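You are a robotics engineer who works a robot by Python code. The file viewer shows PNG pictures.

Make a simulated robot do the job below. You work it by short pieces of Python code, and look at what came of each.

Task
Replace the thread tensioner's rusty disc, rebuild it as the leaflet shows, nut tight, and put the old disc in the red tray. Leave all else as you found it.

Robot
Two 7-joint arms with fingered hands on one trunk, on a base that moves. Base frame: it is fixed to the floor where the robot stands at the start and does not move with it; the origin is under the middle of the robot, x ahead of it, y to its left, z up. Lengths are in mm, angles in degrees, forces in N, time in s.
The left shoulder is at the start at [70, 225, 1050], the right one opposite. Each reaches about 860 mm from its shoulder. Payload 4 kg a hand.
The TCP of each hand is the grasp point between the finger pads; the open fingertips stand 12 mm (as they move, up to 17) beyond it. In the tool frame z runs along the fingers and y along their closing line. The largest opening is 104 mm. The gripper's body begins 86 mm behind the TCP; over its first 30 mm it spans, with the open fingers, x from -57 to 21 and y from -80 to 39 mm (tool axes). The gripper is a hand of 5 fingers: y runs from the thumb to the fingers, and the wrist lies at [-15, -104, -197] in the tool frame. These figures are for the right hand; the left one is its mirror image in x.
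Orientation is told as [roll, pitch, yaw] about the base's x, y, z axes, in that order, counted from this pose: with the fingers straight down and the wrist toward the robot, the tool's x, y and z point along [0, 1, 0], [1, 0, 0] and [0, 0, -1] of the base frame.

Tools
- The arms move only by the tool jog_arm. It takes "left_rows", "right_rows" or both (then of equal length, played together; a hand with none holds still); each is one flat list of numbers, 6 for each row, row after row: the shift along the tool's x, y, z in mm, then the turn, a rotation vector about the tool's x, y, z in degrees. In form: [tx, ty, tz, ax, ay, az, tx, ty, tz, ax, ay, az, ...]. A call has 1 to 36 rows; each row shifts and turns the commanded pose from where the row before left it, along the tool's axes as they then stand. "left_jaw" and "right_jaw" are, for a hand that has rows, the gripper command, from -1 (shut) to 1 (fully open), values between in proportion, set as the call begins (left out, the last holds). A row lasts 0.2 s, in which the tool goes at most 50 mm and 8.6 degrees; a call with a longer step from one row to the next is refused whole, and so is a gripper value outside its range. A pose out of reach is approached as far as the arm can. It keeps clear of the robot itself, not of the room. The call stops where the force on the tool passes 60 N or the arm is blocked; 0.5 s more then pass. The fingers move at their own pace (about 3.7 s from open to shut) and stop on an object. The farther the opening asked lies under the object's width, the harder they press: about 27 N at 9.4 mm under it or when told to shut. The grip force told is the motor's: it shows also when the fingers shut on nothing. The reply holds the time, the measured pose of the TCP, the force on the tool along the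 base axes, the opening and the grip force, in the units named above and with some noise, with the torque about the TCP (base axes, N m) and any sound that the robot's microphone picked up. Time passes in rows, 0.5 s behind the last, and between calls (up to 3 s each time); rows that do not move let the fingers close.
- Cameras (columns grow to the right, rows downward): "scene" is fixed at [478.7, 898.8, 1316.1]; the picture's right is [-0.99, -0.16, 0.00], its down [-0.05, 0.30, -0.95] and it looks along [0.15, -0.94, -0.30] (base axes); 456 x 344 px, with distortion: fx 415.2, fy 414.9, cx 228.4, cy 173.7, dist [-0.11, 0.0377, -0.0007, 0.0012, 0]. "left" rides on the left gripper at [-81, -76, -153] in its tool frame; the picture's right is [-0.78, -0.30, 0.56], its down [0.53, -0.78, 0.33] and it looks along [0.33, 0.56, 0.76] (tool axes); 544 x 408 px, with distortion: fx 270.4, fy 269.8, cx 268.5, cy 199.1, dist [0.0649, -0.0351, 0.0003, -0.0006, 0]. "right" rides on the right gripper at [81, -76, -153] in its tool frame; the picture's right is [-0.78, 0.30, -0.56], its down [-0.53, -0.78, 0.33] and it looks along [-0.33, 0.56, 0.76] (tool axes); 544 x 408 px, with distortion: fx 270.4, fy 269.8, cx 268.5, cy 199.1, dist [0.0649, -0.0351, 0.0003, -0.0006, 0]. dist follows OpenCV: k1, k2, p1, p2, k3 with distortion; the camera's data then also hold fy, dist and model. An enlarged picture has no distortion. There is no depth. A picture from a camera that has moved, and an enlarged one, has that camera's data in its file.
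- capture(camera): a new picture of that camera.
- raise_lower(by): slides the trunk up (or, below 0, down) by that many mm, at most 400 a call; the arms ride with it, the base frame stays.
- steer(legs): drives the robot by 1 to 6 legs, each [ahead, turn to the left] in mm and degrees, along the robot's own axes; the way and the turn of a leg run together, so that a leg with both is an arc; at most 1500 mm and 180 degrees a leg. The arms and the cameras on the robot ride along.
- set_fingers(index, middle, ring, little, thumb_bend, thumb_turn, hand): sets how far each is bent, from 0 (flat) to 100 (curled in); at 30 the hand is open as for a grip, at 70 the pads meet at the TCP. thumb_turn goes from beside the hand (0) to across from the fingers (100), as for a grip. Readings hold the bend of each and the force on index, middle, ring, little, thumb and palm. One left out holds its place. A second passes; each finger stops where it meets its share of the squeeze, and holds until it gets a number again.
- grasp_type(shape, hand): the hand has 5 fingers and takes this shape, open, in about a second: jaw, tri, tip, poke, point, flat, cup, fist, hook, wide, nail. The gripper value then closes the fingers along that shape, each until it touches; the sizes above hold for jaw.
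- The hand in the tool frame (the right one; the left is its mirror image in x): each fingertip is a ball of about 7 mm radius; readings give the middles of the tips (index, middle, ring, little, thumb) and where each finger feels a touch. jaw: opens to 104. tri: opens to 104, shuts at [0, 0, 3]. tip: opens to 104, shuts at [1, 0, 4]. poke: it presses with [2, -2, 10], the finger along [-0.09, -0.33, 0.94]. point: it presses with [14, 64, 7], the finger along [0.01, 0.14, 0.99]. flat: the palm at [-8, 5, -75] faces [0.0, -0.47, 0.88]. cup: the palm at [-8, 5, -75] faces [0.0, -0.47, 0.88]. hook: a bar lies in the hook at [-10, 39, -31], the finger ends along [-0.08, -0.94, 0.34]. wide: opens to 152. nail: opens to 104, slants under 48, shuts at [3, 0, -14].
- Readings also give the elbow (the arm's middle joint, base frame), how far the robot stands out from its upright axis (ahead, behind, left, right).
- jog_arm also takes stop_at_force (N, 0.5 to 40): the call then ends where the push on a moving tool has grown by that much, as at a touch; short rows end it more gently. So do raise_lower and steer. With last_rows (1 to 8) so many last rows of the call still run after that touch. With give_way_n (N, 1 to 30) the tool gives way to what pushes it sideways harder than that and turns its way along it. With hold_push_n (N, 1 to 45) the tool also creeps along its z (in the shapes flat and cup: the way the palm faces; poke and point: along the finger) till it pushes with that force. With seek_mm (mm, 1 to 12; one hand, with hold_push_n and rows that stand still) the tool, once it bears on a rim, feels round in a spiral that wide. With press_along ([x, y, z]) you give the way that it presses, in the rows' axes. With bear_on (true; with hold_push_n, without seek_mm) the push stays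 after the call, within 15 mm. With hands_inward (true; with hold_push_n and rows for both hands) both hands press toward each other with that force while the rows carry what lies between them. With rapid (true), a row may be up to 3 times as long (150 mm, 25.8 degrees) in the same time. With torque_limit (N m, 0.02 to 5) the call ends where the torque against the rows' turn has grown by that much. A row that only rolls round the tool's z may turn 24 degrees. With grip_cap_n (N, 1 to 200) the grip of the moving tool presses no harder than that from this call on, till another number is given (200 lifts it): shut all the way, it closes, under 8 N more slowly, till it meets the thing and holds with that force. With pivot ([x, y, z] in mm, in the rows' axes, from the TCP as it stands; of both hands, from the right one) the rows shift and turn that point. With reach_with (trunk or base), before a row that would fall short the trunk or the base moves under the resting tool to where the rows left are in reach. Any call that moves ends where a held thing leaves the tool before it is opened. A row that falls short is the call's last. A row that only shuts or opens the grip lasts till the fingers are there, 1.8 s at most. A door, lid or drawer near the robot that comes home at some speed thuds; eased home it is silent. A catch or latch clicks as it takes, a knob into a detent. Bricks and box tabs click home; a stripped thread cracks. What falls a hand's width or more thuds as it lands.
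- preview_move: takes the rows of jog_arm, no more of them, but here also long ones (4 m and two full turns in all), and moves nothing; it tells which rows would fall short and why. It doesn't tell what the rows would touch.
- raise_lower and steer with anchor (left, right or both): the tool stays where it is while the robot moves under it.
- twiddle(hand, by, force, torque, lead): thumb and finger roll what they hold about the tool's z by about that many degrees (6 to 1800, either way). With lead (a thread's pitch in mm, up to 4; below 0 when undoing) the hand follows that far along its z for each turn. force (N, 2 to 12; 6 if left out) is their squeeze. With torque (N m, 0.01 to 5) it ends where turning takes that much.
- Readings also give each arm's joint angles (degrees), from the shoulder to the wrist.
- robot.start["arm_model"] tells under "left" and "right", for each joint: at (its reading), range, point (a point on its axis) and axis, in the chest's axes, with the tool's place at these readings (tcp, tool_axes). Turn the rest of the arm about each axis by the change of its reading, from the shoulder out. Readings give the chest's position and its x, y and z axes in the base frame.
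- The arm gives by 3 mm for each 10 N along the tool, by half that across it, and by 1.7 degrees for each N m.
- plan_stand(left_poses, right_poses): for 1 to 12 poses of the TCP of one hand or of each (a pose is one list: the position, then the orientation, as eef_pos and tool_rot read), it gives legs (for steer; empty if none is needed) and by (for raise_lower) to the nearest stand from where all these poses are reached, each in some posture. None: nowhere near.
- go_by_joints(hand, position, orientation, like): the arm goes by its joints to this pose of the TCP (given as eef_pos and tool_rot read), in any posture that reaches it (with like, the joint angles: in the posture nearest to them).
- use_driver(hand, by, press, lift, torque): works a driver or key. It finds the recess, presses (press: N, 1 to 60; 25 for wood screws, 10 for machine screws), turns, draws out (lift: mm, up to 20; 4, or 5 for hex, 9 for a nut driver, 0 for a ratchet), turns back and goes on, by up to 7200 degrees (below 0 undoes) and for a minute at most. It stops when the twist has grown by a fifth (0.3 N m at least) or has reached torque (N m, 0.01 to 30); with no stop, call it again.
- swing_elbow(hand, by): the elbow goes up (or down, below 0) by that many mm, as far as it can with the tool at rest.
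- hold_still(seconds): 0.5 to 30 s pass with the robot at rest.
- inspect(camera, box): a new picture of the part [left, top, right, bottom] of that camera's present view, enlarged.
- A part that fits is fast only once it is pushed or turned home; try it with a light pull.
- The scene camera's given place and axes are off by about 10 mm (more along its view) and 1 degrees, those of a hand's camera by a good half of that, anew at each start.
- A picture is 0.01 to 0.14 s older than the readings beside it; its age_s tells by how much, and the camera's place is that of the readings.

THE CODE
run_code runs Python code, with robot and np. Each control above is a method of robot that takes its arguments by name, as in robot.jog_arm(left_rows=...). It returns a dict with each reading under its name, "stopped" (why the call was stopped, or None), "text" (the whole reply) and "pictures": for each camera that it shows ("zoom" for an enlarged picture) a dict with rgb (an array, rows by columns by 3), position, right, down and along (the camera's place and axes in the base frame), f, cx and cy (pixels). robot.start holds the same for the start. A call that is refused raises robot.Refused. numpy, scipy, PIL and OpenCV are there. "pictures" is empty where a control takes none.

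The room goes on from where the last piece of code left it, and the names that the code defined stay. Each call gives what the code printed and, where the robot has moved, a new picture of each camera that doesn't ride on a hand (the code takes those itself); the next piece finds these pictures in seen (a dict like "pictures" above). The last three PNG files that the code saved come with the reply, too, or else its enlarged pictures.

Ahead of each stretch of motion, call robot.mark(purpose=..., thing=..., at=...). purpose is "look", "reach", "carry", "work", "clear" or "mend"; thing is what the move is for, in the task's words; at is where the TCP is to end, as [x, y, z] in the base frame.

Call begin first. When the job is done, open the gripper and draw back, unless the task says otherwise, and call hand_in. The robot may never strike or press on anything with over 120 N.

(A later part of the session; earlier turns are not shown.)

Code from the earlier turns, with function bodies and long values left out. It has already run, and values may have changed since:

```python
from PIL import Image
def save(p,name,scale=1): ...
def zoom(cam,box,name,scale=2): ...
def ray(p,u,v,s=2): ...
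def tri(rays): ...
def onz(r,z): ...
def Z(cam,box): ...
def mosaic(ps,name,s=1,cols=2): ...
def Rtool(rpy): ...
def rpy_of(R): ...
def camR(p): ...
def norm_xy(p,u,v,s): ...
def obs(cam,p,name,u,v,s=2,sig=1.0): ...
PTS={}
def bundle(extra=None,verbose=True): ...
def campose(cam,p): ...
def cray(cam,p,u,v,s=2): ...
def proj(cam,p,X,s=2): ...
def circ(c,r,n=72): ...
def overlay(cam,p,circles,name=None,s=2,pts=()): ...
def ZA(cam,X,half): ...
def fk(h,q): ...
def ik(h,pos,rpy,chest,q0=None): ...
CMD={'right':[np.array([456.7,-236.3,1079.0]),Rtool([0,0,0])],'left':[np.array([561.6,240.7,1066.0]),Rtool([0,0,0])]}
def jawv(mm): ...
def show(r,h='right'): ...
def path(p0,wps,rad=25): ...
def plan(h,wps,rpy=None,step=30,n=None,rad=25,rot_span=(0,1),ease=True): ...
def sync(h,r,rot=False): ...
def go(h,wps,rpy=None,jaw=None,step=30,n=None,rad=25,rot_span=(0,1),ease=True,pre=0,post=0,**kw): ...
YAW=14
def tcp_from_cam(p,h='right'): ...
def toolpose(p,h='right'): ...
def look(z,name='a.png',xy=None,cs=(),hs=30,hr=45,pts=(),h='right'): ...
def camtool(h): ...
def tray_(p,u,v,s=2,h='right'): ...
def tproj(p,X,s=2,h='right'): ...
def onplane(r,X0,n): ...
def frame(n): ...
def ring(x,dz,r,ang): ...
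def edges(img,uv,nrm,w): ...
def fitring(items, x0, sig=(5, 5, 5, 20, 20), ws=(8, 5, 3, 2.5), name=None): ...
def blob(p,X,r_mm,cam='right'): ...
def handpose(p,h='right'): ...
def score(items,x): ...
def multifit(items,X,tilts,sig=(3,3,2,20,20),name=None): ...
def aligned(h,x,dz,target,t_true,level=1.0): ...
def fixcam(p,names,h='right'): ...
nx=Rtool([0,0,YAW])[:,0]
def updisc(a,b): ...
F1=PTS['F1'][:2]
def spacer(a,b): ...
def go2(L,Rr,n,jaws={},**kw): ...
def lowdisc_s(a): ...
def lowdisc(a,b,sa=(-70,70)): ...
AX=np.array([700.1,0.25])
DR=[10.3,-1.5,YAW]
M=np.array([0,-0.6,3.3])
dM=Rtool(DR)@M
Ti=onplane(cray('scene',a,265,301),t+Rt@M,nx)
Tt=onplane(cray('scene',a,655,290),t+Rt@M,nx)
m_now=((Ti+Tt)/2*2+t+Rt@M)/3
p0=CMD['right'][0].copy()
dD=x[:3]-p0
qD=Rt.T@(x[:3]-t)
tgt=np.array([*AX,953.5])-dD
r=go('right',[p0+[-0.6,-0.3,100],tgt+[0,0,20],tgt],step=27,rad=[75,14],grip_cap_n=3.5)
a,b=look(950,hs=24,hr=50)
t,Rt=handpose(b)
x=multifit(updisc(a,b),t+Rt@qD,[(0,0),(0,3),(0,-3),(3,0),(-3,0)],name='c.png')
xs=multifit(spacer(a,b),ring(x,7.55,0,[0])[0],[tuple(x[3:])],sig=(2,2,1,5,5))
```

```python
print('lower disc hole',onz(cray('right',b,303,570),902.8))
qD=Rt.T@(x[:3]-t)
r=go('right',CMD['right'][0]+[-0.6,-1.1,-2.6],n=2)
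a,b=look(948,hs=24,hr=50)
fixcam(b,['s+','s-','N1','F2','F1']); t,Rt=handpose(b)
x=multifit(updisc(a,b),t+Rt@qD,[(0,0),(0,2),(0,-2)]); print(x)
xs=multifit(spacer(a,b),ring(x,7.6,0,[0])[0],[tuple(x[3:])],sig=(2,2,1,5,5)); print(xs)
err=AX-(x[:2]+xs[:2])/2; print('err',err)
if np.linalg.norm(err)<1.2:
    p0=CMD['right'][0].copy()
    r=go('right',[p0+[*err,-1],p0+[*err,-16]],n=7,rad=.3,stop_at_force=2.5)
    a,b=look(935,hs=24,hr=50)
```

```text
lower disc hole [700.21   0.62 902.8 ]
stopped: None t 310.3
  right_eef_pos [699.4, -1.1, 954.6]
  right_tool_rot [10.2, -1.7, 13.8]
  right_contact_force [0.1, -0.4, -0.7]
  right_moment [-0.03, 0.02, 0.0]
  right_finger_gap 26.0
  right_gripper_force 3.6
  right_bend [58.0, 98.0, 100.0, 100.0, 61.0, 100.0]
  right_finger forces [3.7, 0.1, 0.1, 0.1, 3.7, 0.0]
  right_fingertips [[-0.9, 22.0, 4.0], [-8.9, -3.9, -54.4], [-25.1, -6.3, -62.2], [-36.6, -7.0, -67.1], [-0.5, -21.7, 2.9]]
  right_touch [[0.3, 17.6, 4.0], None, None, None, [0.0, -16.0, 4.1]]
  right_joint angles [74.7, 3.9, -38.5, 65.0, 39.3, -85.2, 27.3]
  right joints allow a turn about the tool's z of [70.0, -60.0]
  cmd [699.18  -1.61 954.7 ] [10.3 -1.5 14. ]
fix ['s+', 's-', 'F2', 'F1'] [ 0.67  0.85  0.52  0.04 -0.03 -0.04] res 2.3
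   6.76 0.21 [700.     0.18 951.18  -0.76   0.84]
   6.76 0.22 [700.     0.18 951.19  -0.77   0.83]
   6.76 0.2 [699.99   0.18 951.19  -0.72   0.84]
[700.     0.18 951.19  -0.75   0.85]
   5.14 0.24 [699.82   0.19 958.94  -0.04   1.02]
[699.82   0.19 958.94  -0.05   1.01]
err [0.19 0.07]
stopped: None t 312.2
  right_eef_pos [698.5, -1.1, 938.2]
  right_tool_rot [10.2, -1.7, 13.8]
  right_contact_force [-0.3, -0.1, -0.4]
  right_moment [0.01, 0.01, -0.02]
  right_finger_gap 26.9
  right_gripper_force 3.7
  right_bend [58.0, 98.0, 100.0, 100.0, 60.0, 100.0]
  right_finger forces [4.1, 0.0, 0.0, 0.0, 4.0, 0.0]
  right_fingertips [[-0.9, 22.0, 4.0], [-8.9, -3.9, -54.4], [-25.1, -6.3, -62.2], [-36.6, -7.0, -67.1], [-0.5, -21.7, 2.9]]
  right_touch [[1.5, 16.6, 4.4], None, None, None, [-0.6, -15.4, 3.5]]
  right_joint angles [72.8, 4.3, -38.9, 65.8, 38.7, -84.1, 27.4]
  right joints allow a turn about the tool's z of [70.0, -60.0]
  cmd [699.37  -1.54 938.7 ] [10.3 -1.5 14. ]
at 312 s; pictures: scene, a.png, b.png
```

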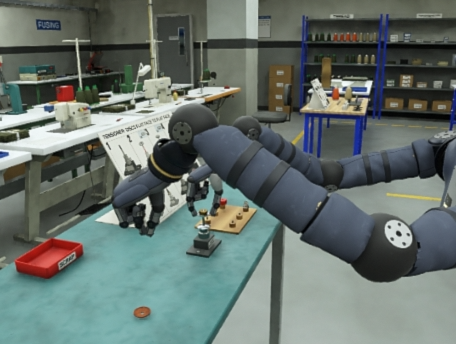

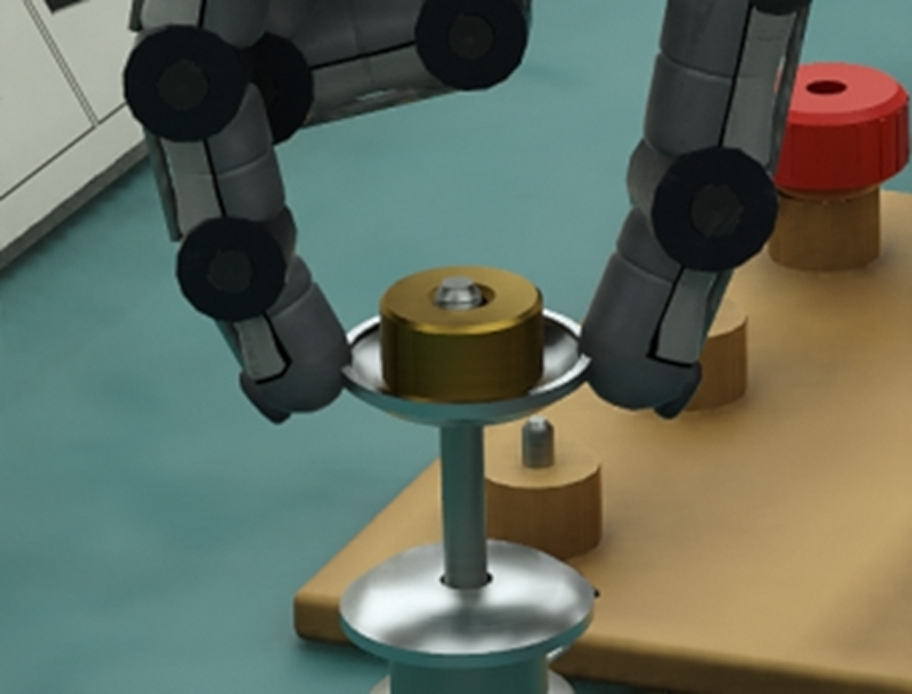

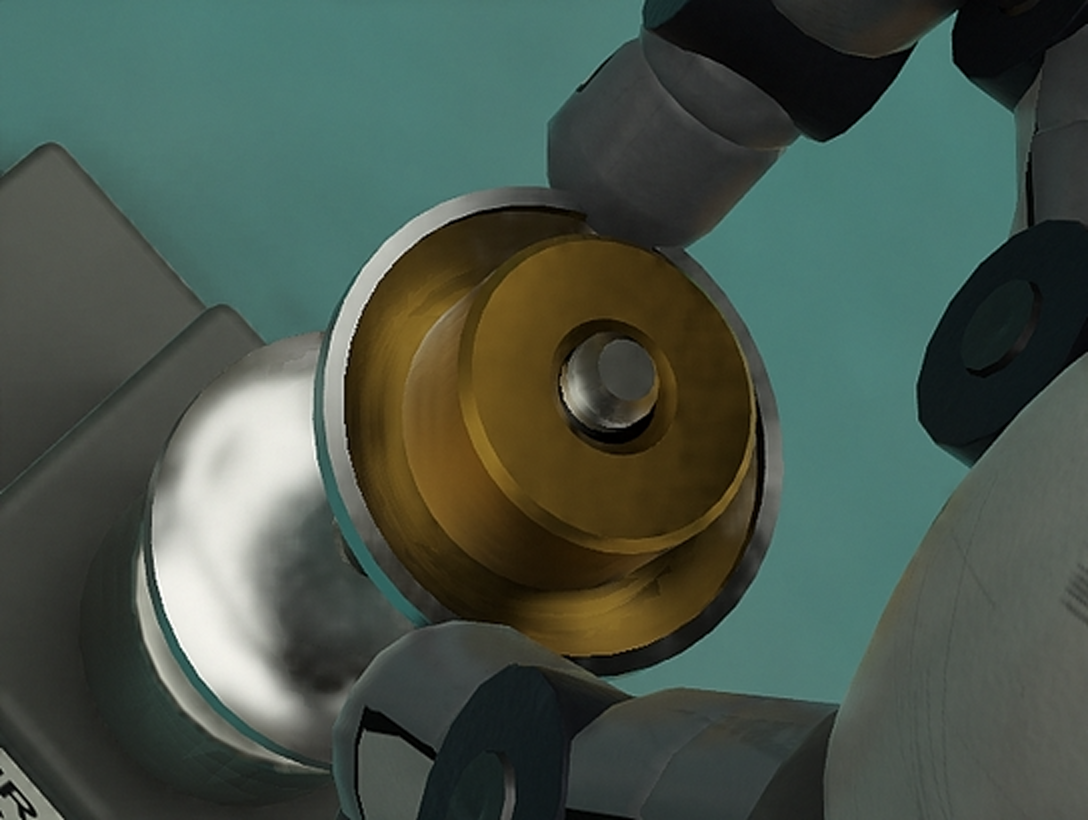

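```python
p0=CMD['right'][0].copy()
r=go('right',[p0+[0.3,0.2,-3],p0+[0.3,0.2,-27.2]],n=6,rad=1,ease=False,stop_at_force=4)
a,b=look(910,hs=24,hr=50,cs=[([*AX,907.7],16.5)])
if r['right_eef_pos'][2]<914:
    robot.mark(purpose='clear',thing='upper disc with spacer',at=[700,-2,965])
    r=robot.jog_arm(right_rows=[0.]*6*2,right_jaw=jawv(42)); show(r)
    a,b=look(910,hs=24,hr=50,cs=[([*AX,907.7],16.5)])
    fixcam(b,['s+','s-','N1','F2','F1']); t,Rt=handpose(b); print(t,rpy_of(Rt))
save(ZA('scene',PTS['N3'],24),'c.png',2)
```

```text
stopped: None t 313.8
  right_eef_pos [700.1, -2.7, 910.2]
  right_tool_rot [10.2, -1.7, 13.8]
  right_contact_force [-0.9, 0.2, 0.0]
  right_moment [0.0, 0.03, -0.03]
  right_finger_gap 27.3
  right_gripper_force 3.8
  right_bend [58.0, 98.0, 100.0, 100.0, 59.0, 100.0]
  right_finger forces [3.9, 0.0, 0.0, 0.0, 4.2, 0.1]
  right_fingertips [[-0.9, 22.0, 4.0], [-8.9, -3.9, -54.4], [-25.1, -6.3, -62.2], [-36.6, -7.0, -67.1], [-0.5, -21.7, 2.9]]
  right_touch [[1.1, 17.1, 3.8], None, None, None, [0.3, -15.9, 2.9]]
  right_joint angles [69.8, 4.8, -39.5, 66.8, 37.6, -81.9, 27.4]
  right joints allow a turn about the tool's z of [70.0, -60.0]
  cmd [699.67  -1.34 911.5 ] [10.3 -1.5 14. ]
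stopped: None t 315.5
  right_eef_pos [700.2, -2.6, 910.0]
  right_tool_rot [10.2, -1.7, 13.8]
  right_contact_force [0.1, 0.0, -0.4]
  right_mean force [-0.05, -0.1, 0.15]
  right_moment [0.0, 0.03, 0.01]
  right_finger_gap 39.2
  right_gripper_force 0.1
  right_bend [53.0, 93.0, 96.0, 97.0, 55.0, 100.0]
  right_finger forces [0.0, 0.0, 0.0, 0.1, 0.0, 0.0]
  right_fingertips [[0.1, 28.2, 5.2], [-9.4, -4.2, -47.1], [-24.8, -6.1, -56.0], [-35.2, -8.2, -62.7], [0.5, -29.3, 3.0]]
  right_joint angles [69.8, 4.8, -39.5, 66.7, 37.6, -81.9, 27.4]
  right joints allow a turn about the tool's z of [70.0, -60.0]
  cmd [699.67  -1.34 911.5 ] [10.3 -1.5 14. ]
fix ['s+', 'F2', 'F1'] [-0.74 -0.32 -0.46  0.    0.02  0.02] res 1.9
[700.18  -2.03 909.3 ] [10.2  -1.74 13.84]
at 316 s; pictures: scene, a.png, b.png, c.png
```

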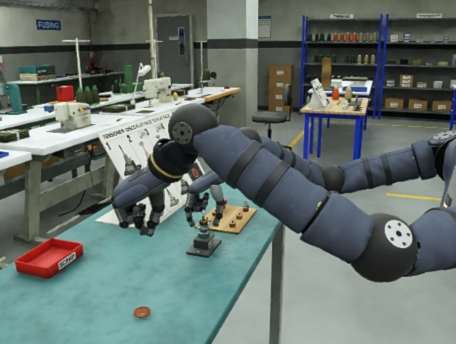

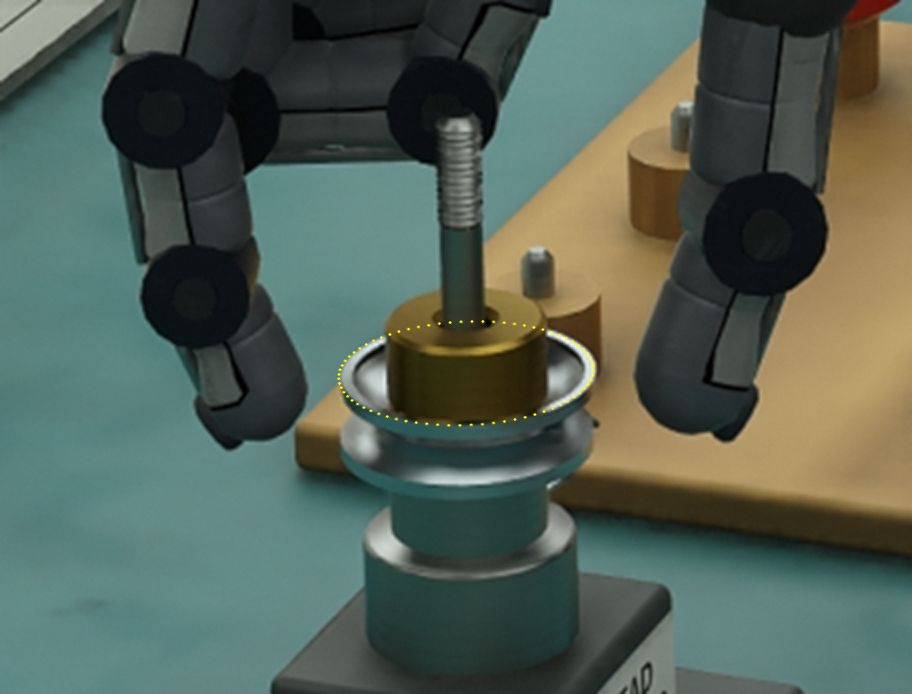

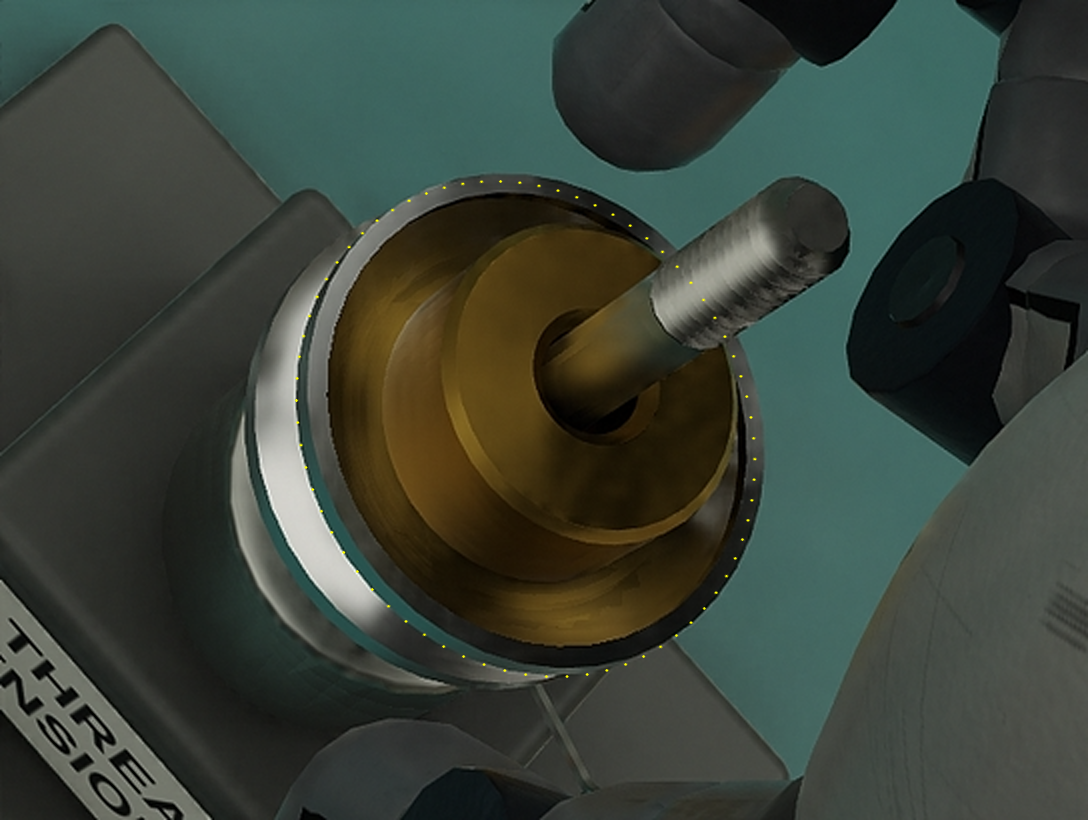

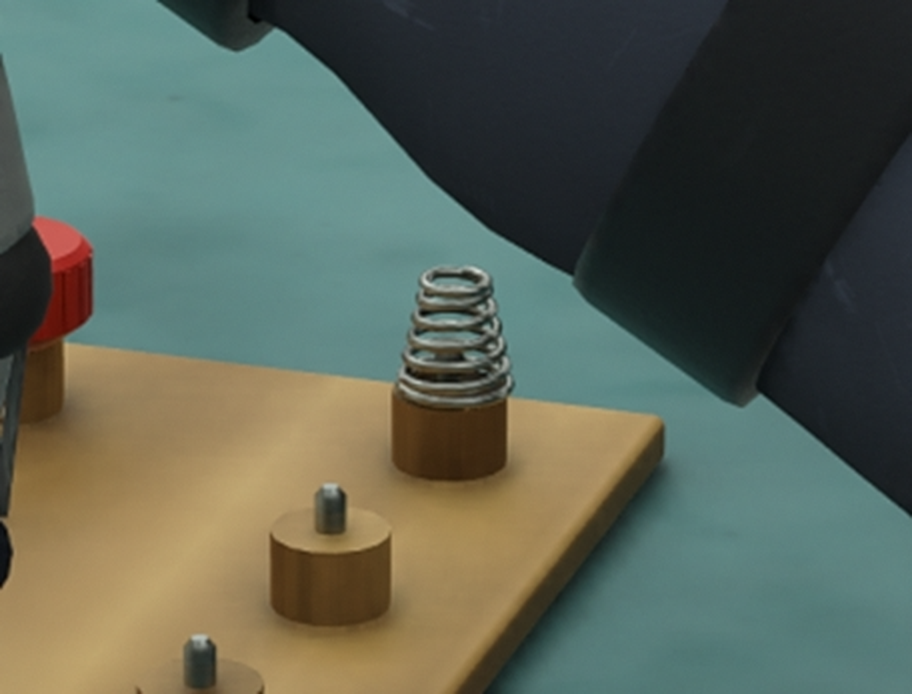

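```python
CMD['right']=[np.array([700.1,-2.1,909.8]),Rtool([10.2,-1.72,13.83])]; p0=CMD['right'][0].copy()
SP=PTS['N3'][:2]+[-0.9,-0.2]
robot.mark(purpose='reach',thing='spring',at=[float(SP[0]),float(SP[1]),871])
r=go('right',[p0+[0,-4,50],[SP[0]+0.8,SP[1],935],[SP[0]+0.8,SP[1],884]],[0,0,YAW],step=42,rad=[30,35],rot_span=(.15,.85))
a,b=look(872,xy=SP,hs=24,hr=45)
fixcam(b,['N1','N2','F2','F1']); t,Rt=handpose(b); print(t,rpy_of(Rt))
cs=[([*SP,860.3],9.1),([*SP,878.6],5.2)]
overlay('scene',a,cs,'a.png'); overlay('right',b,cs,'b.png');
```

```text
stopped: None t 318.4
  right_eef_pos [625.8, -239.0, 885.9]
  right_tool_rot [0.1, 0.1, 14.1]
  right_contact_force [-0.2, 0.4, -0.4]
  right_moment [0.0, 0.01, 0.02]
  right_finger_gap 38.8
  right_gripper_force 0.0
  right_bend [53.0, 93.0, 95.0, 96.0, 55.0, 100.0]
  right_finger forces [0.0, 0.0, 0.0, 0.0, 0.0, 0.0]
  right_fingertips [[0.1, 28.2, 5.2], [-9.4, -4.2, -47.1], [-24.8, -6.1, -56.0], [-35.2, -8.2, -62.7], [0.5, -29.3, 3.0]]
  right_joint angles [55.4, 35.8, -30.1, 94.9, 47.7, -90.4, 16.2]
  right joints allow a turn about the tool's z of [150.0, -110.0]
  cmd [ 625.51 -240.63  884.  ] [ 0.  0. 14.]
fix ['N1', 'N2', 'F2', 'F1'] [ 0.06  0.2  -0.62 -0.01 -0.    0.02] res 1.3
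[ 625.55 -239.16  884.2 ] [ 0.11  0.02 14.17]
at 318 s; pictures: scene, a.png, b.png
```

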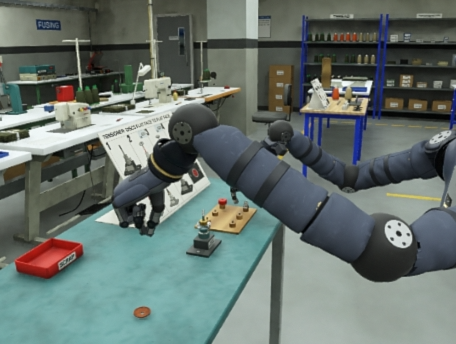

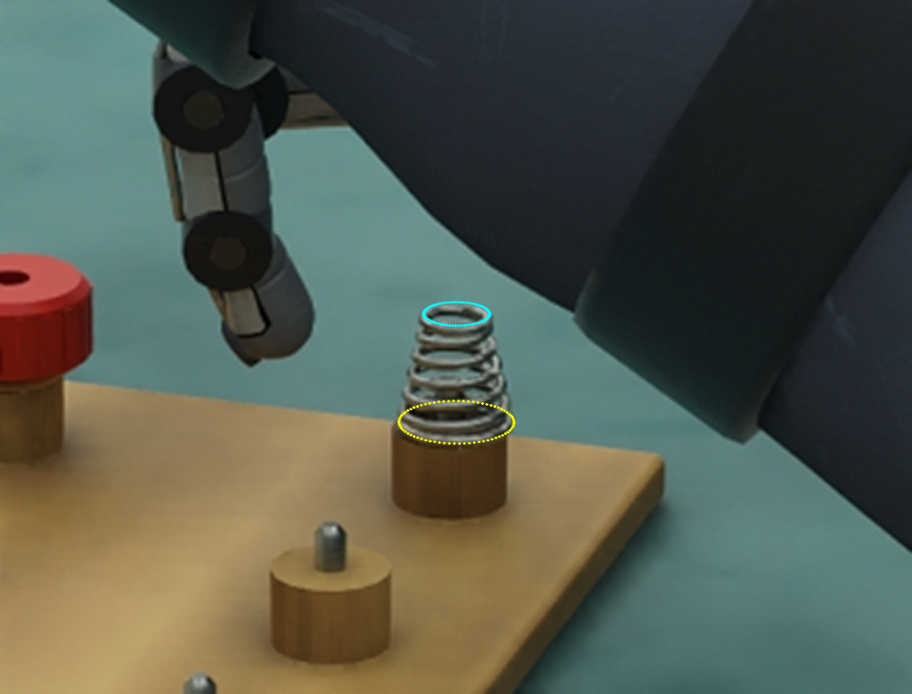

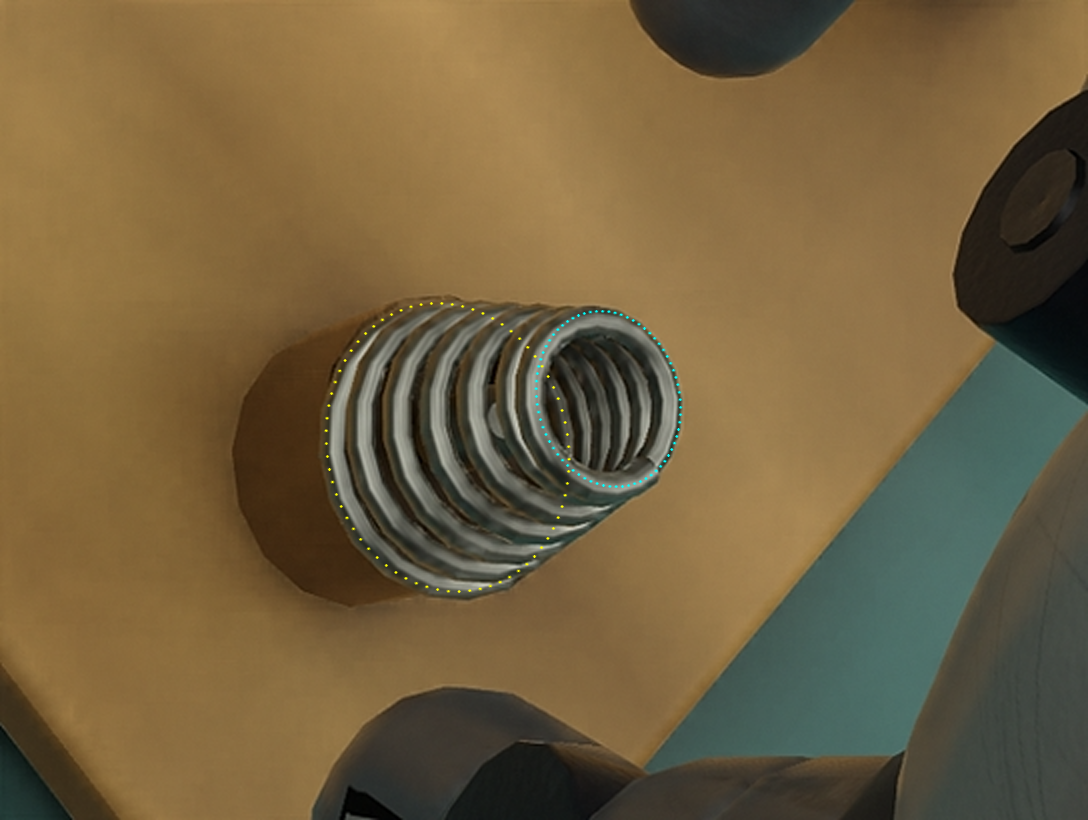

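```python
CMD['right'][0]=t.copy()
r=go('right',[625.6,-240.7,871],jaw=24,n=3)
r=robot.jog_arm(right_rows=[0.]*6*2,right_jaw=-1,grip_cap_n=3.5); show(r)
a,b=look(872,xy=SP,hs=24,hr=45,cs=cs); Image.open('a.png').save('c.png')
if min(r['right_finger forces'][0],r['right_finger forces'][4])>2:
    p0=CMD['right'][0].copy(); dS=np.array([*SP,860])-p0; tgt=np.array([*AX,947.5])-dS+[-0.5,0,0]
    robot.mark(purpose='carry',thing='spring',at=[float(tgt[0]),float(tgt[1]),926])
    r=go('right',[p0+[0,0,90],tgt+[0,0,24],tgt],step=36,rad=[60,16])
    a,b=look(952,hs=24,hr=50)
    fixcam(b,['s+','s-','N1','F2','F1']); t,Rt=handpose(b); print(t,rpy_of(Rt))
    cs=[([*AX,947.8],9.1),([*AX,966.1],5.2)]
    overlay('scene',a,cs,'a.png'); overlay('right',b,cs,'b.png');
```

```text
stopped: None t 319.5
  right_eef_pos [624.6, -241.2, 871.7]
  right_tool_rot [0.1, 0.0, 14.1]
  right_contact_force [-0.5, -0.8, -0.9]
  right_moment [0.01, -0.03, 0.02]
  right_finger_gap 24.9
  right_gripper_force 0.1
  right_bend [60.0, 93.0, 95.0, 96.0, 60.0, 100.0]
  right_finger forces [0.0, 0.0, 0.0, 0.1, 0.0, 0.1]
  right_fingertips [[1.0, 18.6, 3.8], [-9.4, -4.2, -47.1], [-25.5, -7.5, -55.5], [-35.2, -8.2, -62.7], [-0.1, -18.3, 3.8]]
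  right_joint angles [53.5, 36.3, -30.1, 95.2, 47.3, -88.7, 15.9]
  right joints allow a turn about the tool's z of [160.0, -110.0]
  cmd [ 625.6 -240.7  871. ] [ 0.  0. 14.]
stopped: None t 321.0
  right_eef_pos [624.5, -241.0, 872.0]
  right_tool_rot [0.1, 0.0, 14.1]
  right_contact_force [0.5, 0.7, 0.4]
  right_mean force [0.25, 0.13, 0.19]
  right_moment [-0.02, 0.0, 0.01]
  right_finger_gap 14.0
  right_gripper_force 4.0
  right_bend [65.0, 97.0, 99.0, 100.0, 64.0, 100.0]
  right_finger forces [3.9, 0.0, 0.1, 0.0, 3.9, 0.0]
  right_fingertips [[0.9, 13.2, 3.9], [-8.3, -2.6, -52.8], [-24.5, -7.2, -60.9], [-37.3, -7.5, -66.7], [0.5, -14.8, 2.6]]
  right_touch [[0.6, 7.6, 4.6], None, None, None, [1.0, -9.0, 4.1]]
  right_joint angles [53.6, 36.3, -30.1, 95.2, 47.3, -88.8, 15.9]
  right joints allow a turn about the tool's z of [160.0, -110.0]
  cmd [ 625.6 -240.7  871. ] [ 0.  0. 14.]
stopped: None t 324.4
  right_eef_pos [700.8, 0.2, 959.7]
  right_tool_rot [0.1, 0.2, 14.1]
  right_contact_force [0.0, 0.4, -0.2]
  right_moment [-0.01, -0.02, 0.01]
  right_finger_gap 13.1
  right_gripper_force 3.6
  right_bend [65.0, 97.0, 99.0, 100.0, 65.0, 100.0]
  right_finger forces [3.6, 0.0, 0.0, 0.0, 3.9, 0.0]
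  right_fingertips [[0.9, 13.2, 3.9], [-7.0, -2.8, -54.5], [-24.8, -6.2, -60.5], [-37.3, -7.5, -66.7], [2.3, -15.6, 3.4]]
  right_touch [[0.4, 8.9, 5.3], None, None, None, [2.0, -9.2, 4.4]]
  right_joint angles [81.1, 2.5, -47.8, 60.3, 39.7, -87.3, 27.1]
  right joints allow a turn about the tool's z of [60.0, -60.0]
  cmd [700.49   0.18 958.5 ] [ 0.  0. 14.]
fix ['s+', 's-', 'F2', 'F1'] [ 0.86 -0.42 -1.4   0.04 -0.01  0.01] res 1.8
[700.47  -0.33 958.8 ] [ 0.13  0.17 14.17]
at 324 s; pictures: scene, c.png, a.png, b.png
```

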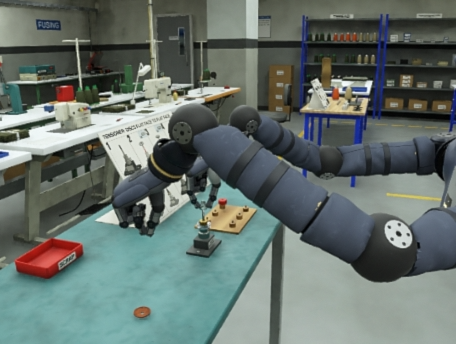

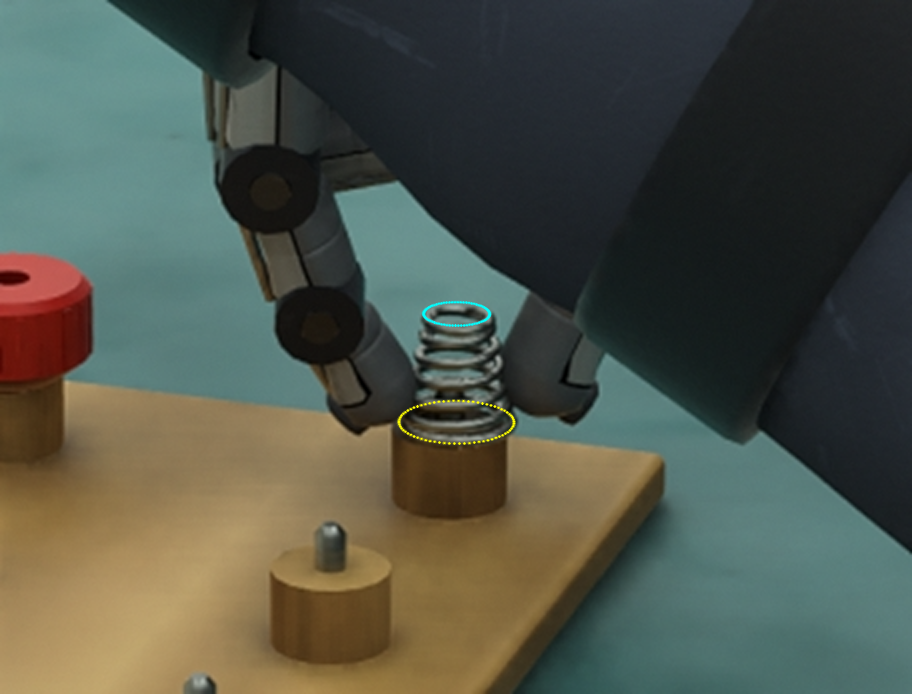

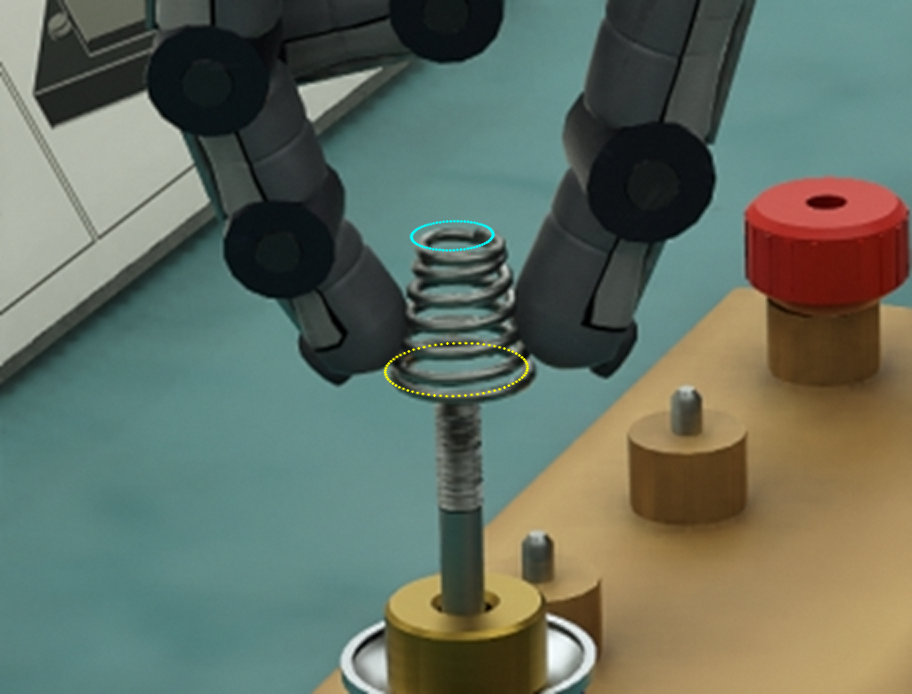

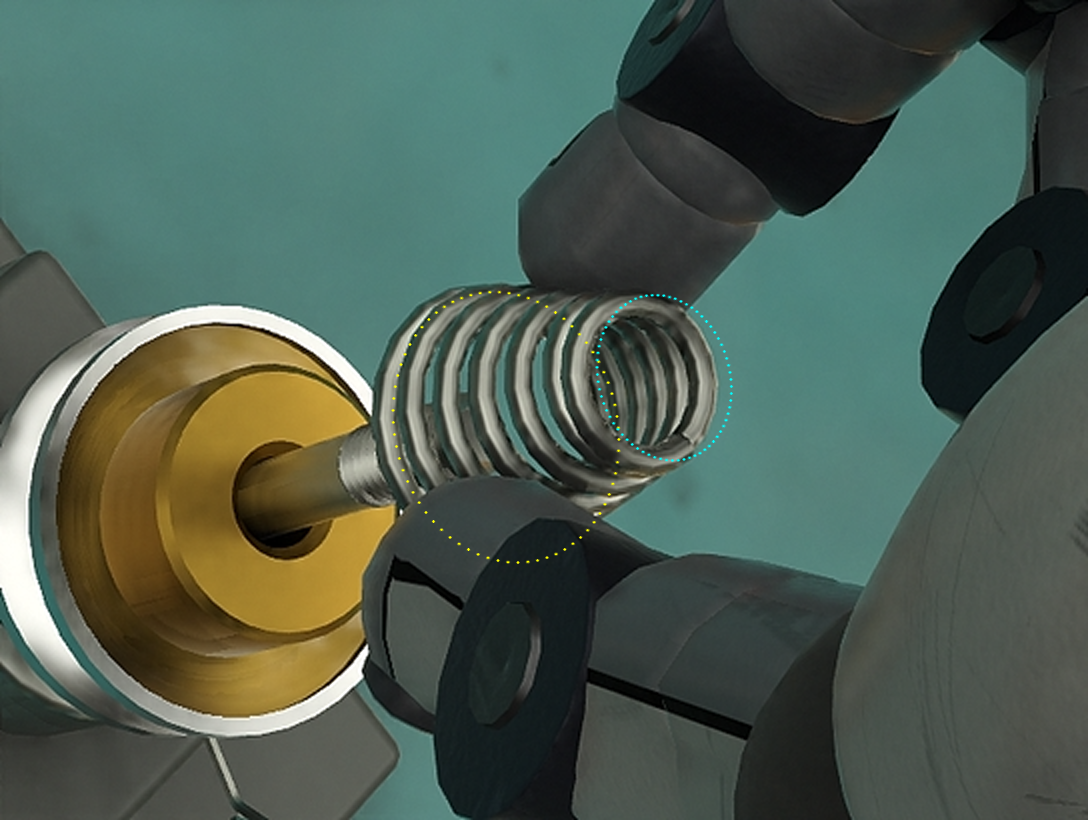

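```python
X,e=tri([cray('right',b,648,378),cray('scene',a,461,239)]); print(X,e)
err=AX-X[:2]; p0=CMD['right'][0].copy(); dz=933.7-X[2]; print(err,dz)
r=go('right',[p0+[*err,-4],p0+[*err,dz]],n=8,rad=2,ease=False,stop_at_force=3)
cs=[([*AX,915.3],9.1),([*AX,933.6],5.2)]
a,b=look(925,hs=24,hr=50,cs=cs)
if r['right_eef_pos'][2]<929:
    robot.mark(purpose='clear',thing='spring',at=[701,0,965])
    r=robot.jog_arm(right_rows=[0.]*6*2,right_jaw=jawv(38)); show(r)
    a,b=look(925,hs=24,hr=50,cs=cs)
    fixcam(b,['s+','s-','N1','F2','F1']); t,Rt=handpose(b); print(t,rpy_of(Rt))
```

```text
[698.87   1.23 966.13] [0.22, 0.22]
[ 1.23 -0.98] -32.43388927869944
stopped: None t 326.3
  right_eef_pos [701.2, -1.0, 927.6]
  right_tool_rot [0.1, 0.2, 14.1]
  right_contact_force [-0.6, 0.1, 1.4]
  right_moment [-0.03, 0.03, 0.02]
  right_finger_gap 10.9
  right_gripper_force 3.1
  right_bend [64.0, 97.0, 99.0, 100.0, 66.0, 100.0]
  right_finger forces [3.8, 0.0, 0.1, 0.0, 3.9, 0.0]
  right_fingertips [[0.9, 13.2, 3.9], [-7.0, -2.8, -54.5], [-24.8, -6.2, -60.5], [-37.3, -7.5, -66.7], [0.8, -13.9, 3.1]]
  right_touch [[0.0, 8.1, 5.0], None, None, None, [1.7, -8.8, 4.2]]
  right_joint angles [77.5, 3.4, -48.5, 62.0, 38.3, -85.1, 27.6]
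  right joints allow a turn about the tool's z of [60.0, -60.0]
  cmd [701.72  -0.8  926.07] [ 0.  0. 14.]
stopped: None t 328.0
  right_eef_pos [701.1, -0.2, 925.9]
  right_tool_rot [0.1, 0.3, 14.1]
  right_contact_force [0.8, 0.1, 0.2]
  right_mean force [0.01, -0.12, 0.43]
  right_moment [0.02, -0.02, 0.0]
  right_finger_gap 36.9
  right_gripper_force 0.0
  right_bend [55.0, 93.0, 96.0, 97.0, 57.0, 100.0]
  right_finger forces [0.0, 0.0, 0.0, 0.1, 0.0, 0.0]
  right_fingertips [[1.7, 27.2, 3.6], [-8.3, -2.5, -46.8], [-24.9, -7.0, -55.6], [-36.0, -6.7, -63.0], [-0.1, -27.4, 2.8]]
  right_joint angles [77.4, 3.4, -48.5, 61.9, 38.3, -85.0, 27.6]
  right joints allow a turn about the tool's z of [60.0, -60.0]
  cmd [701.72  -0.8  926.07] [ 0.  0. 14.]
fix ['s+', 'F2', 'F1'] [ 1.07 -0.16 -1.32  0.02 -0.01  0.05] res 1.8
[701.81  -1.63 925.02] [ 0.07  0.28 14.15]
at 328 s; pictures: scene, a.png, b.png
```

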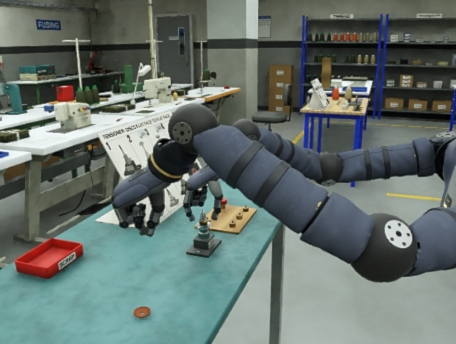

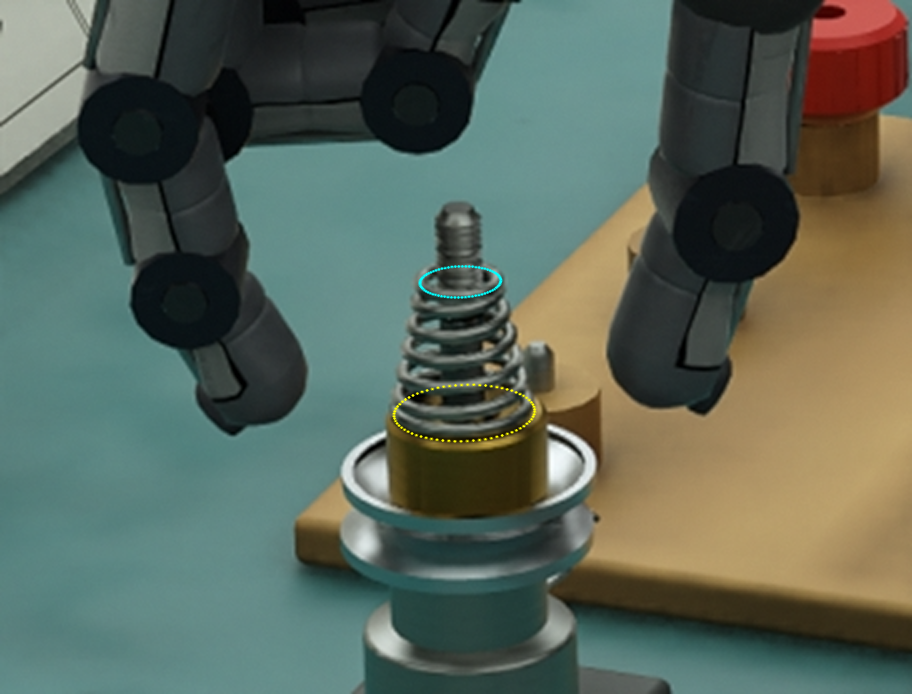

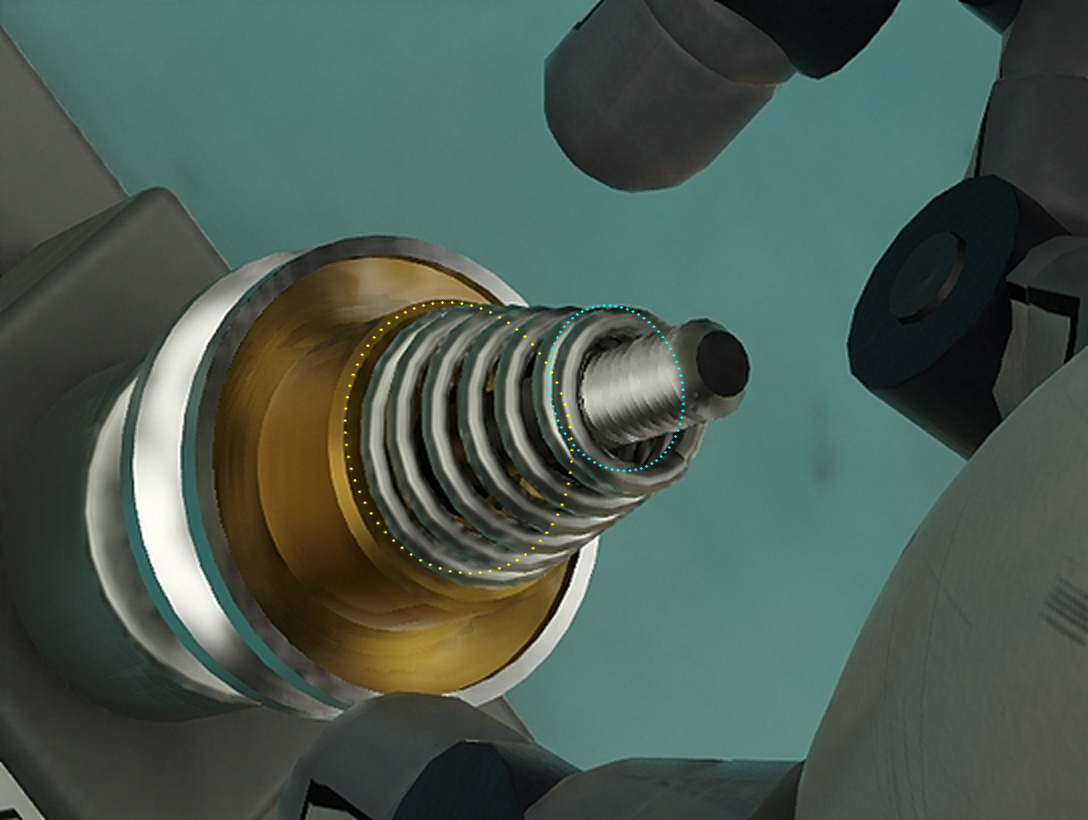

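```python
CMD['right']=[np.array([701.6,-1.3,925.5]),Rtool([0.08,0.28,14.12])]; p0=CMD['right'][0].copy()
NP=PTS['F3'][:2]+[-0.3,0]; NUTR=[0,0,25]
robot.mark(purpose='reach',thing='nut',at=[float(NP[0]),float(NP[1]),873])
r=go('right',[p0+[0,0,45],[*(NP+[0.7,0]),940],[*(NP+[0.7,0]),892]],NUTR,step=42,rad=[25,35],rot_span=(.15,.85))
a,b=look(876,xy=NP,hs=24,hr=45)
fixcam(b,['N1','N2','N3','F2','F1']); t,Rt=handpose(b); print(t,rpy_of(Rt))
def nutm(a,b): return [('right',b,0,3.4,(0,355)),('right',b,0,11.6,(-60,40)),('right',b,0,11.6,(100,160)),('right',b,-1.5,13.1,(-55,30)),('right',b,-12.4,13.1,(-40,20)),('scene',a,0,3.4,(0,355)),('scene',a,-12.4,13.1,(-50,60)),('scene',a,-1.5,13.1,(-50,60))]
x=multifit(nutm(a,b),[*NP,876.5],[(0,0),(1,1)],sig=(2,2,2,3,3),name='c.png'); print(x)
```

```text
stopped: None t 330.7
  right_eef_pos [697.3, -254.7, 894.4]
  right_tool_rot [0.0, 0.1, 24.9]
  right_contact_force [0.2, 0.0, -0.5]
  right_moment [-0.02, 0.03, 0.04]
  right_finger_gap 36.9
  right_gripper_force 0.0
  right_bend [55.0, 93.0, 95.0, 96.0, 57.0, 100.0]
  right_finger forces [0.0, 0.0, 0.0, 0.0, 0.1, 0.0]
  right_fingertips [[1.7, 27.2, 3.6], [-8.3, -2.5, -46.8], [-24.9, -7.0, -55.6], [-36.7, -8.3, -62.4], [-0.1, -27.4, 2.8]]
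  right_joint angles [67.0, 31.5, -35.6, 69.8, 56.6, -81.7, -5.4]
  right joints allow a turn about the tool's z of [120.0, -50.0]
  cmd [ 699.66 -253.98  892.  ] [ 0.  0. 25.]
fix ['N1', 'N2', 'N3', 'F2', 'F1'] [ 0.29  0.15  0.32 -0.   -0.01  0.02] res 0.7
[ 698.33 -255.06  893.26] [-0.14  0.12 25.08]
   5.69 0.22 [ 698.45 -253.56  875.93    0.78   -0.27]
   5.69 0.22 [ 698.44 -253.55  875.94    0.78   -0.24]
[ 698.46 -253.55  875.92    0.77   -0.37]
at 331 s; pictures: scene, a.png, b.png, c.png
```

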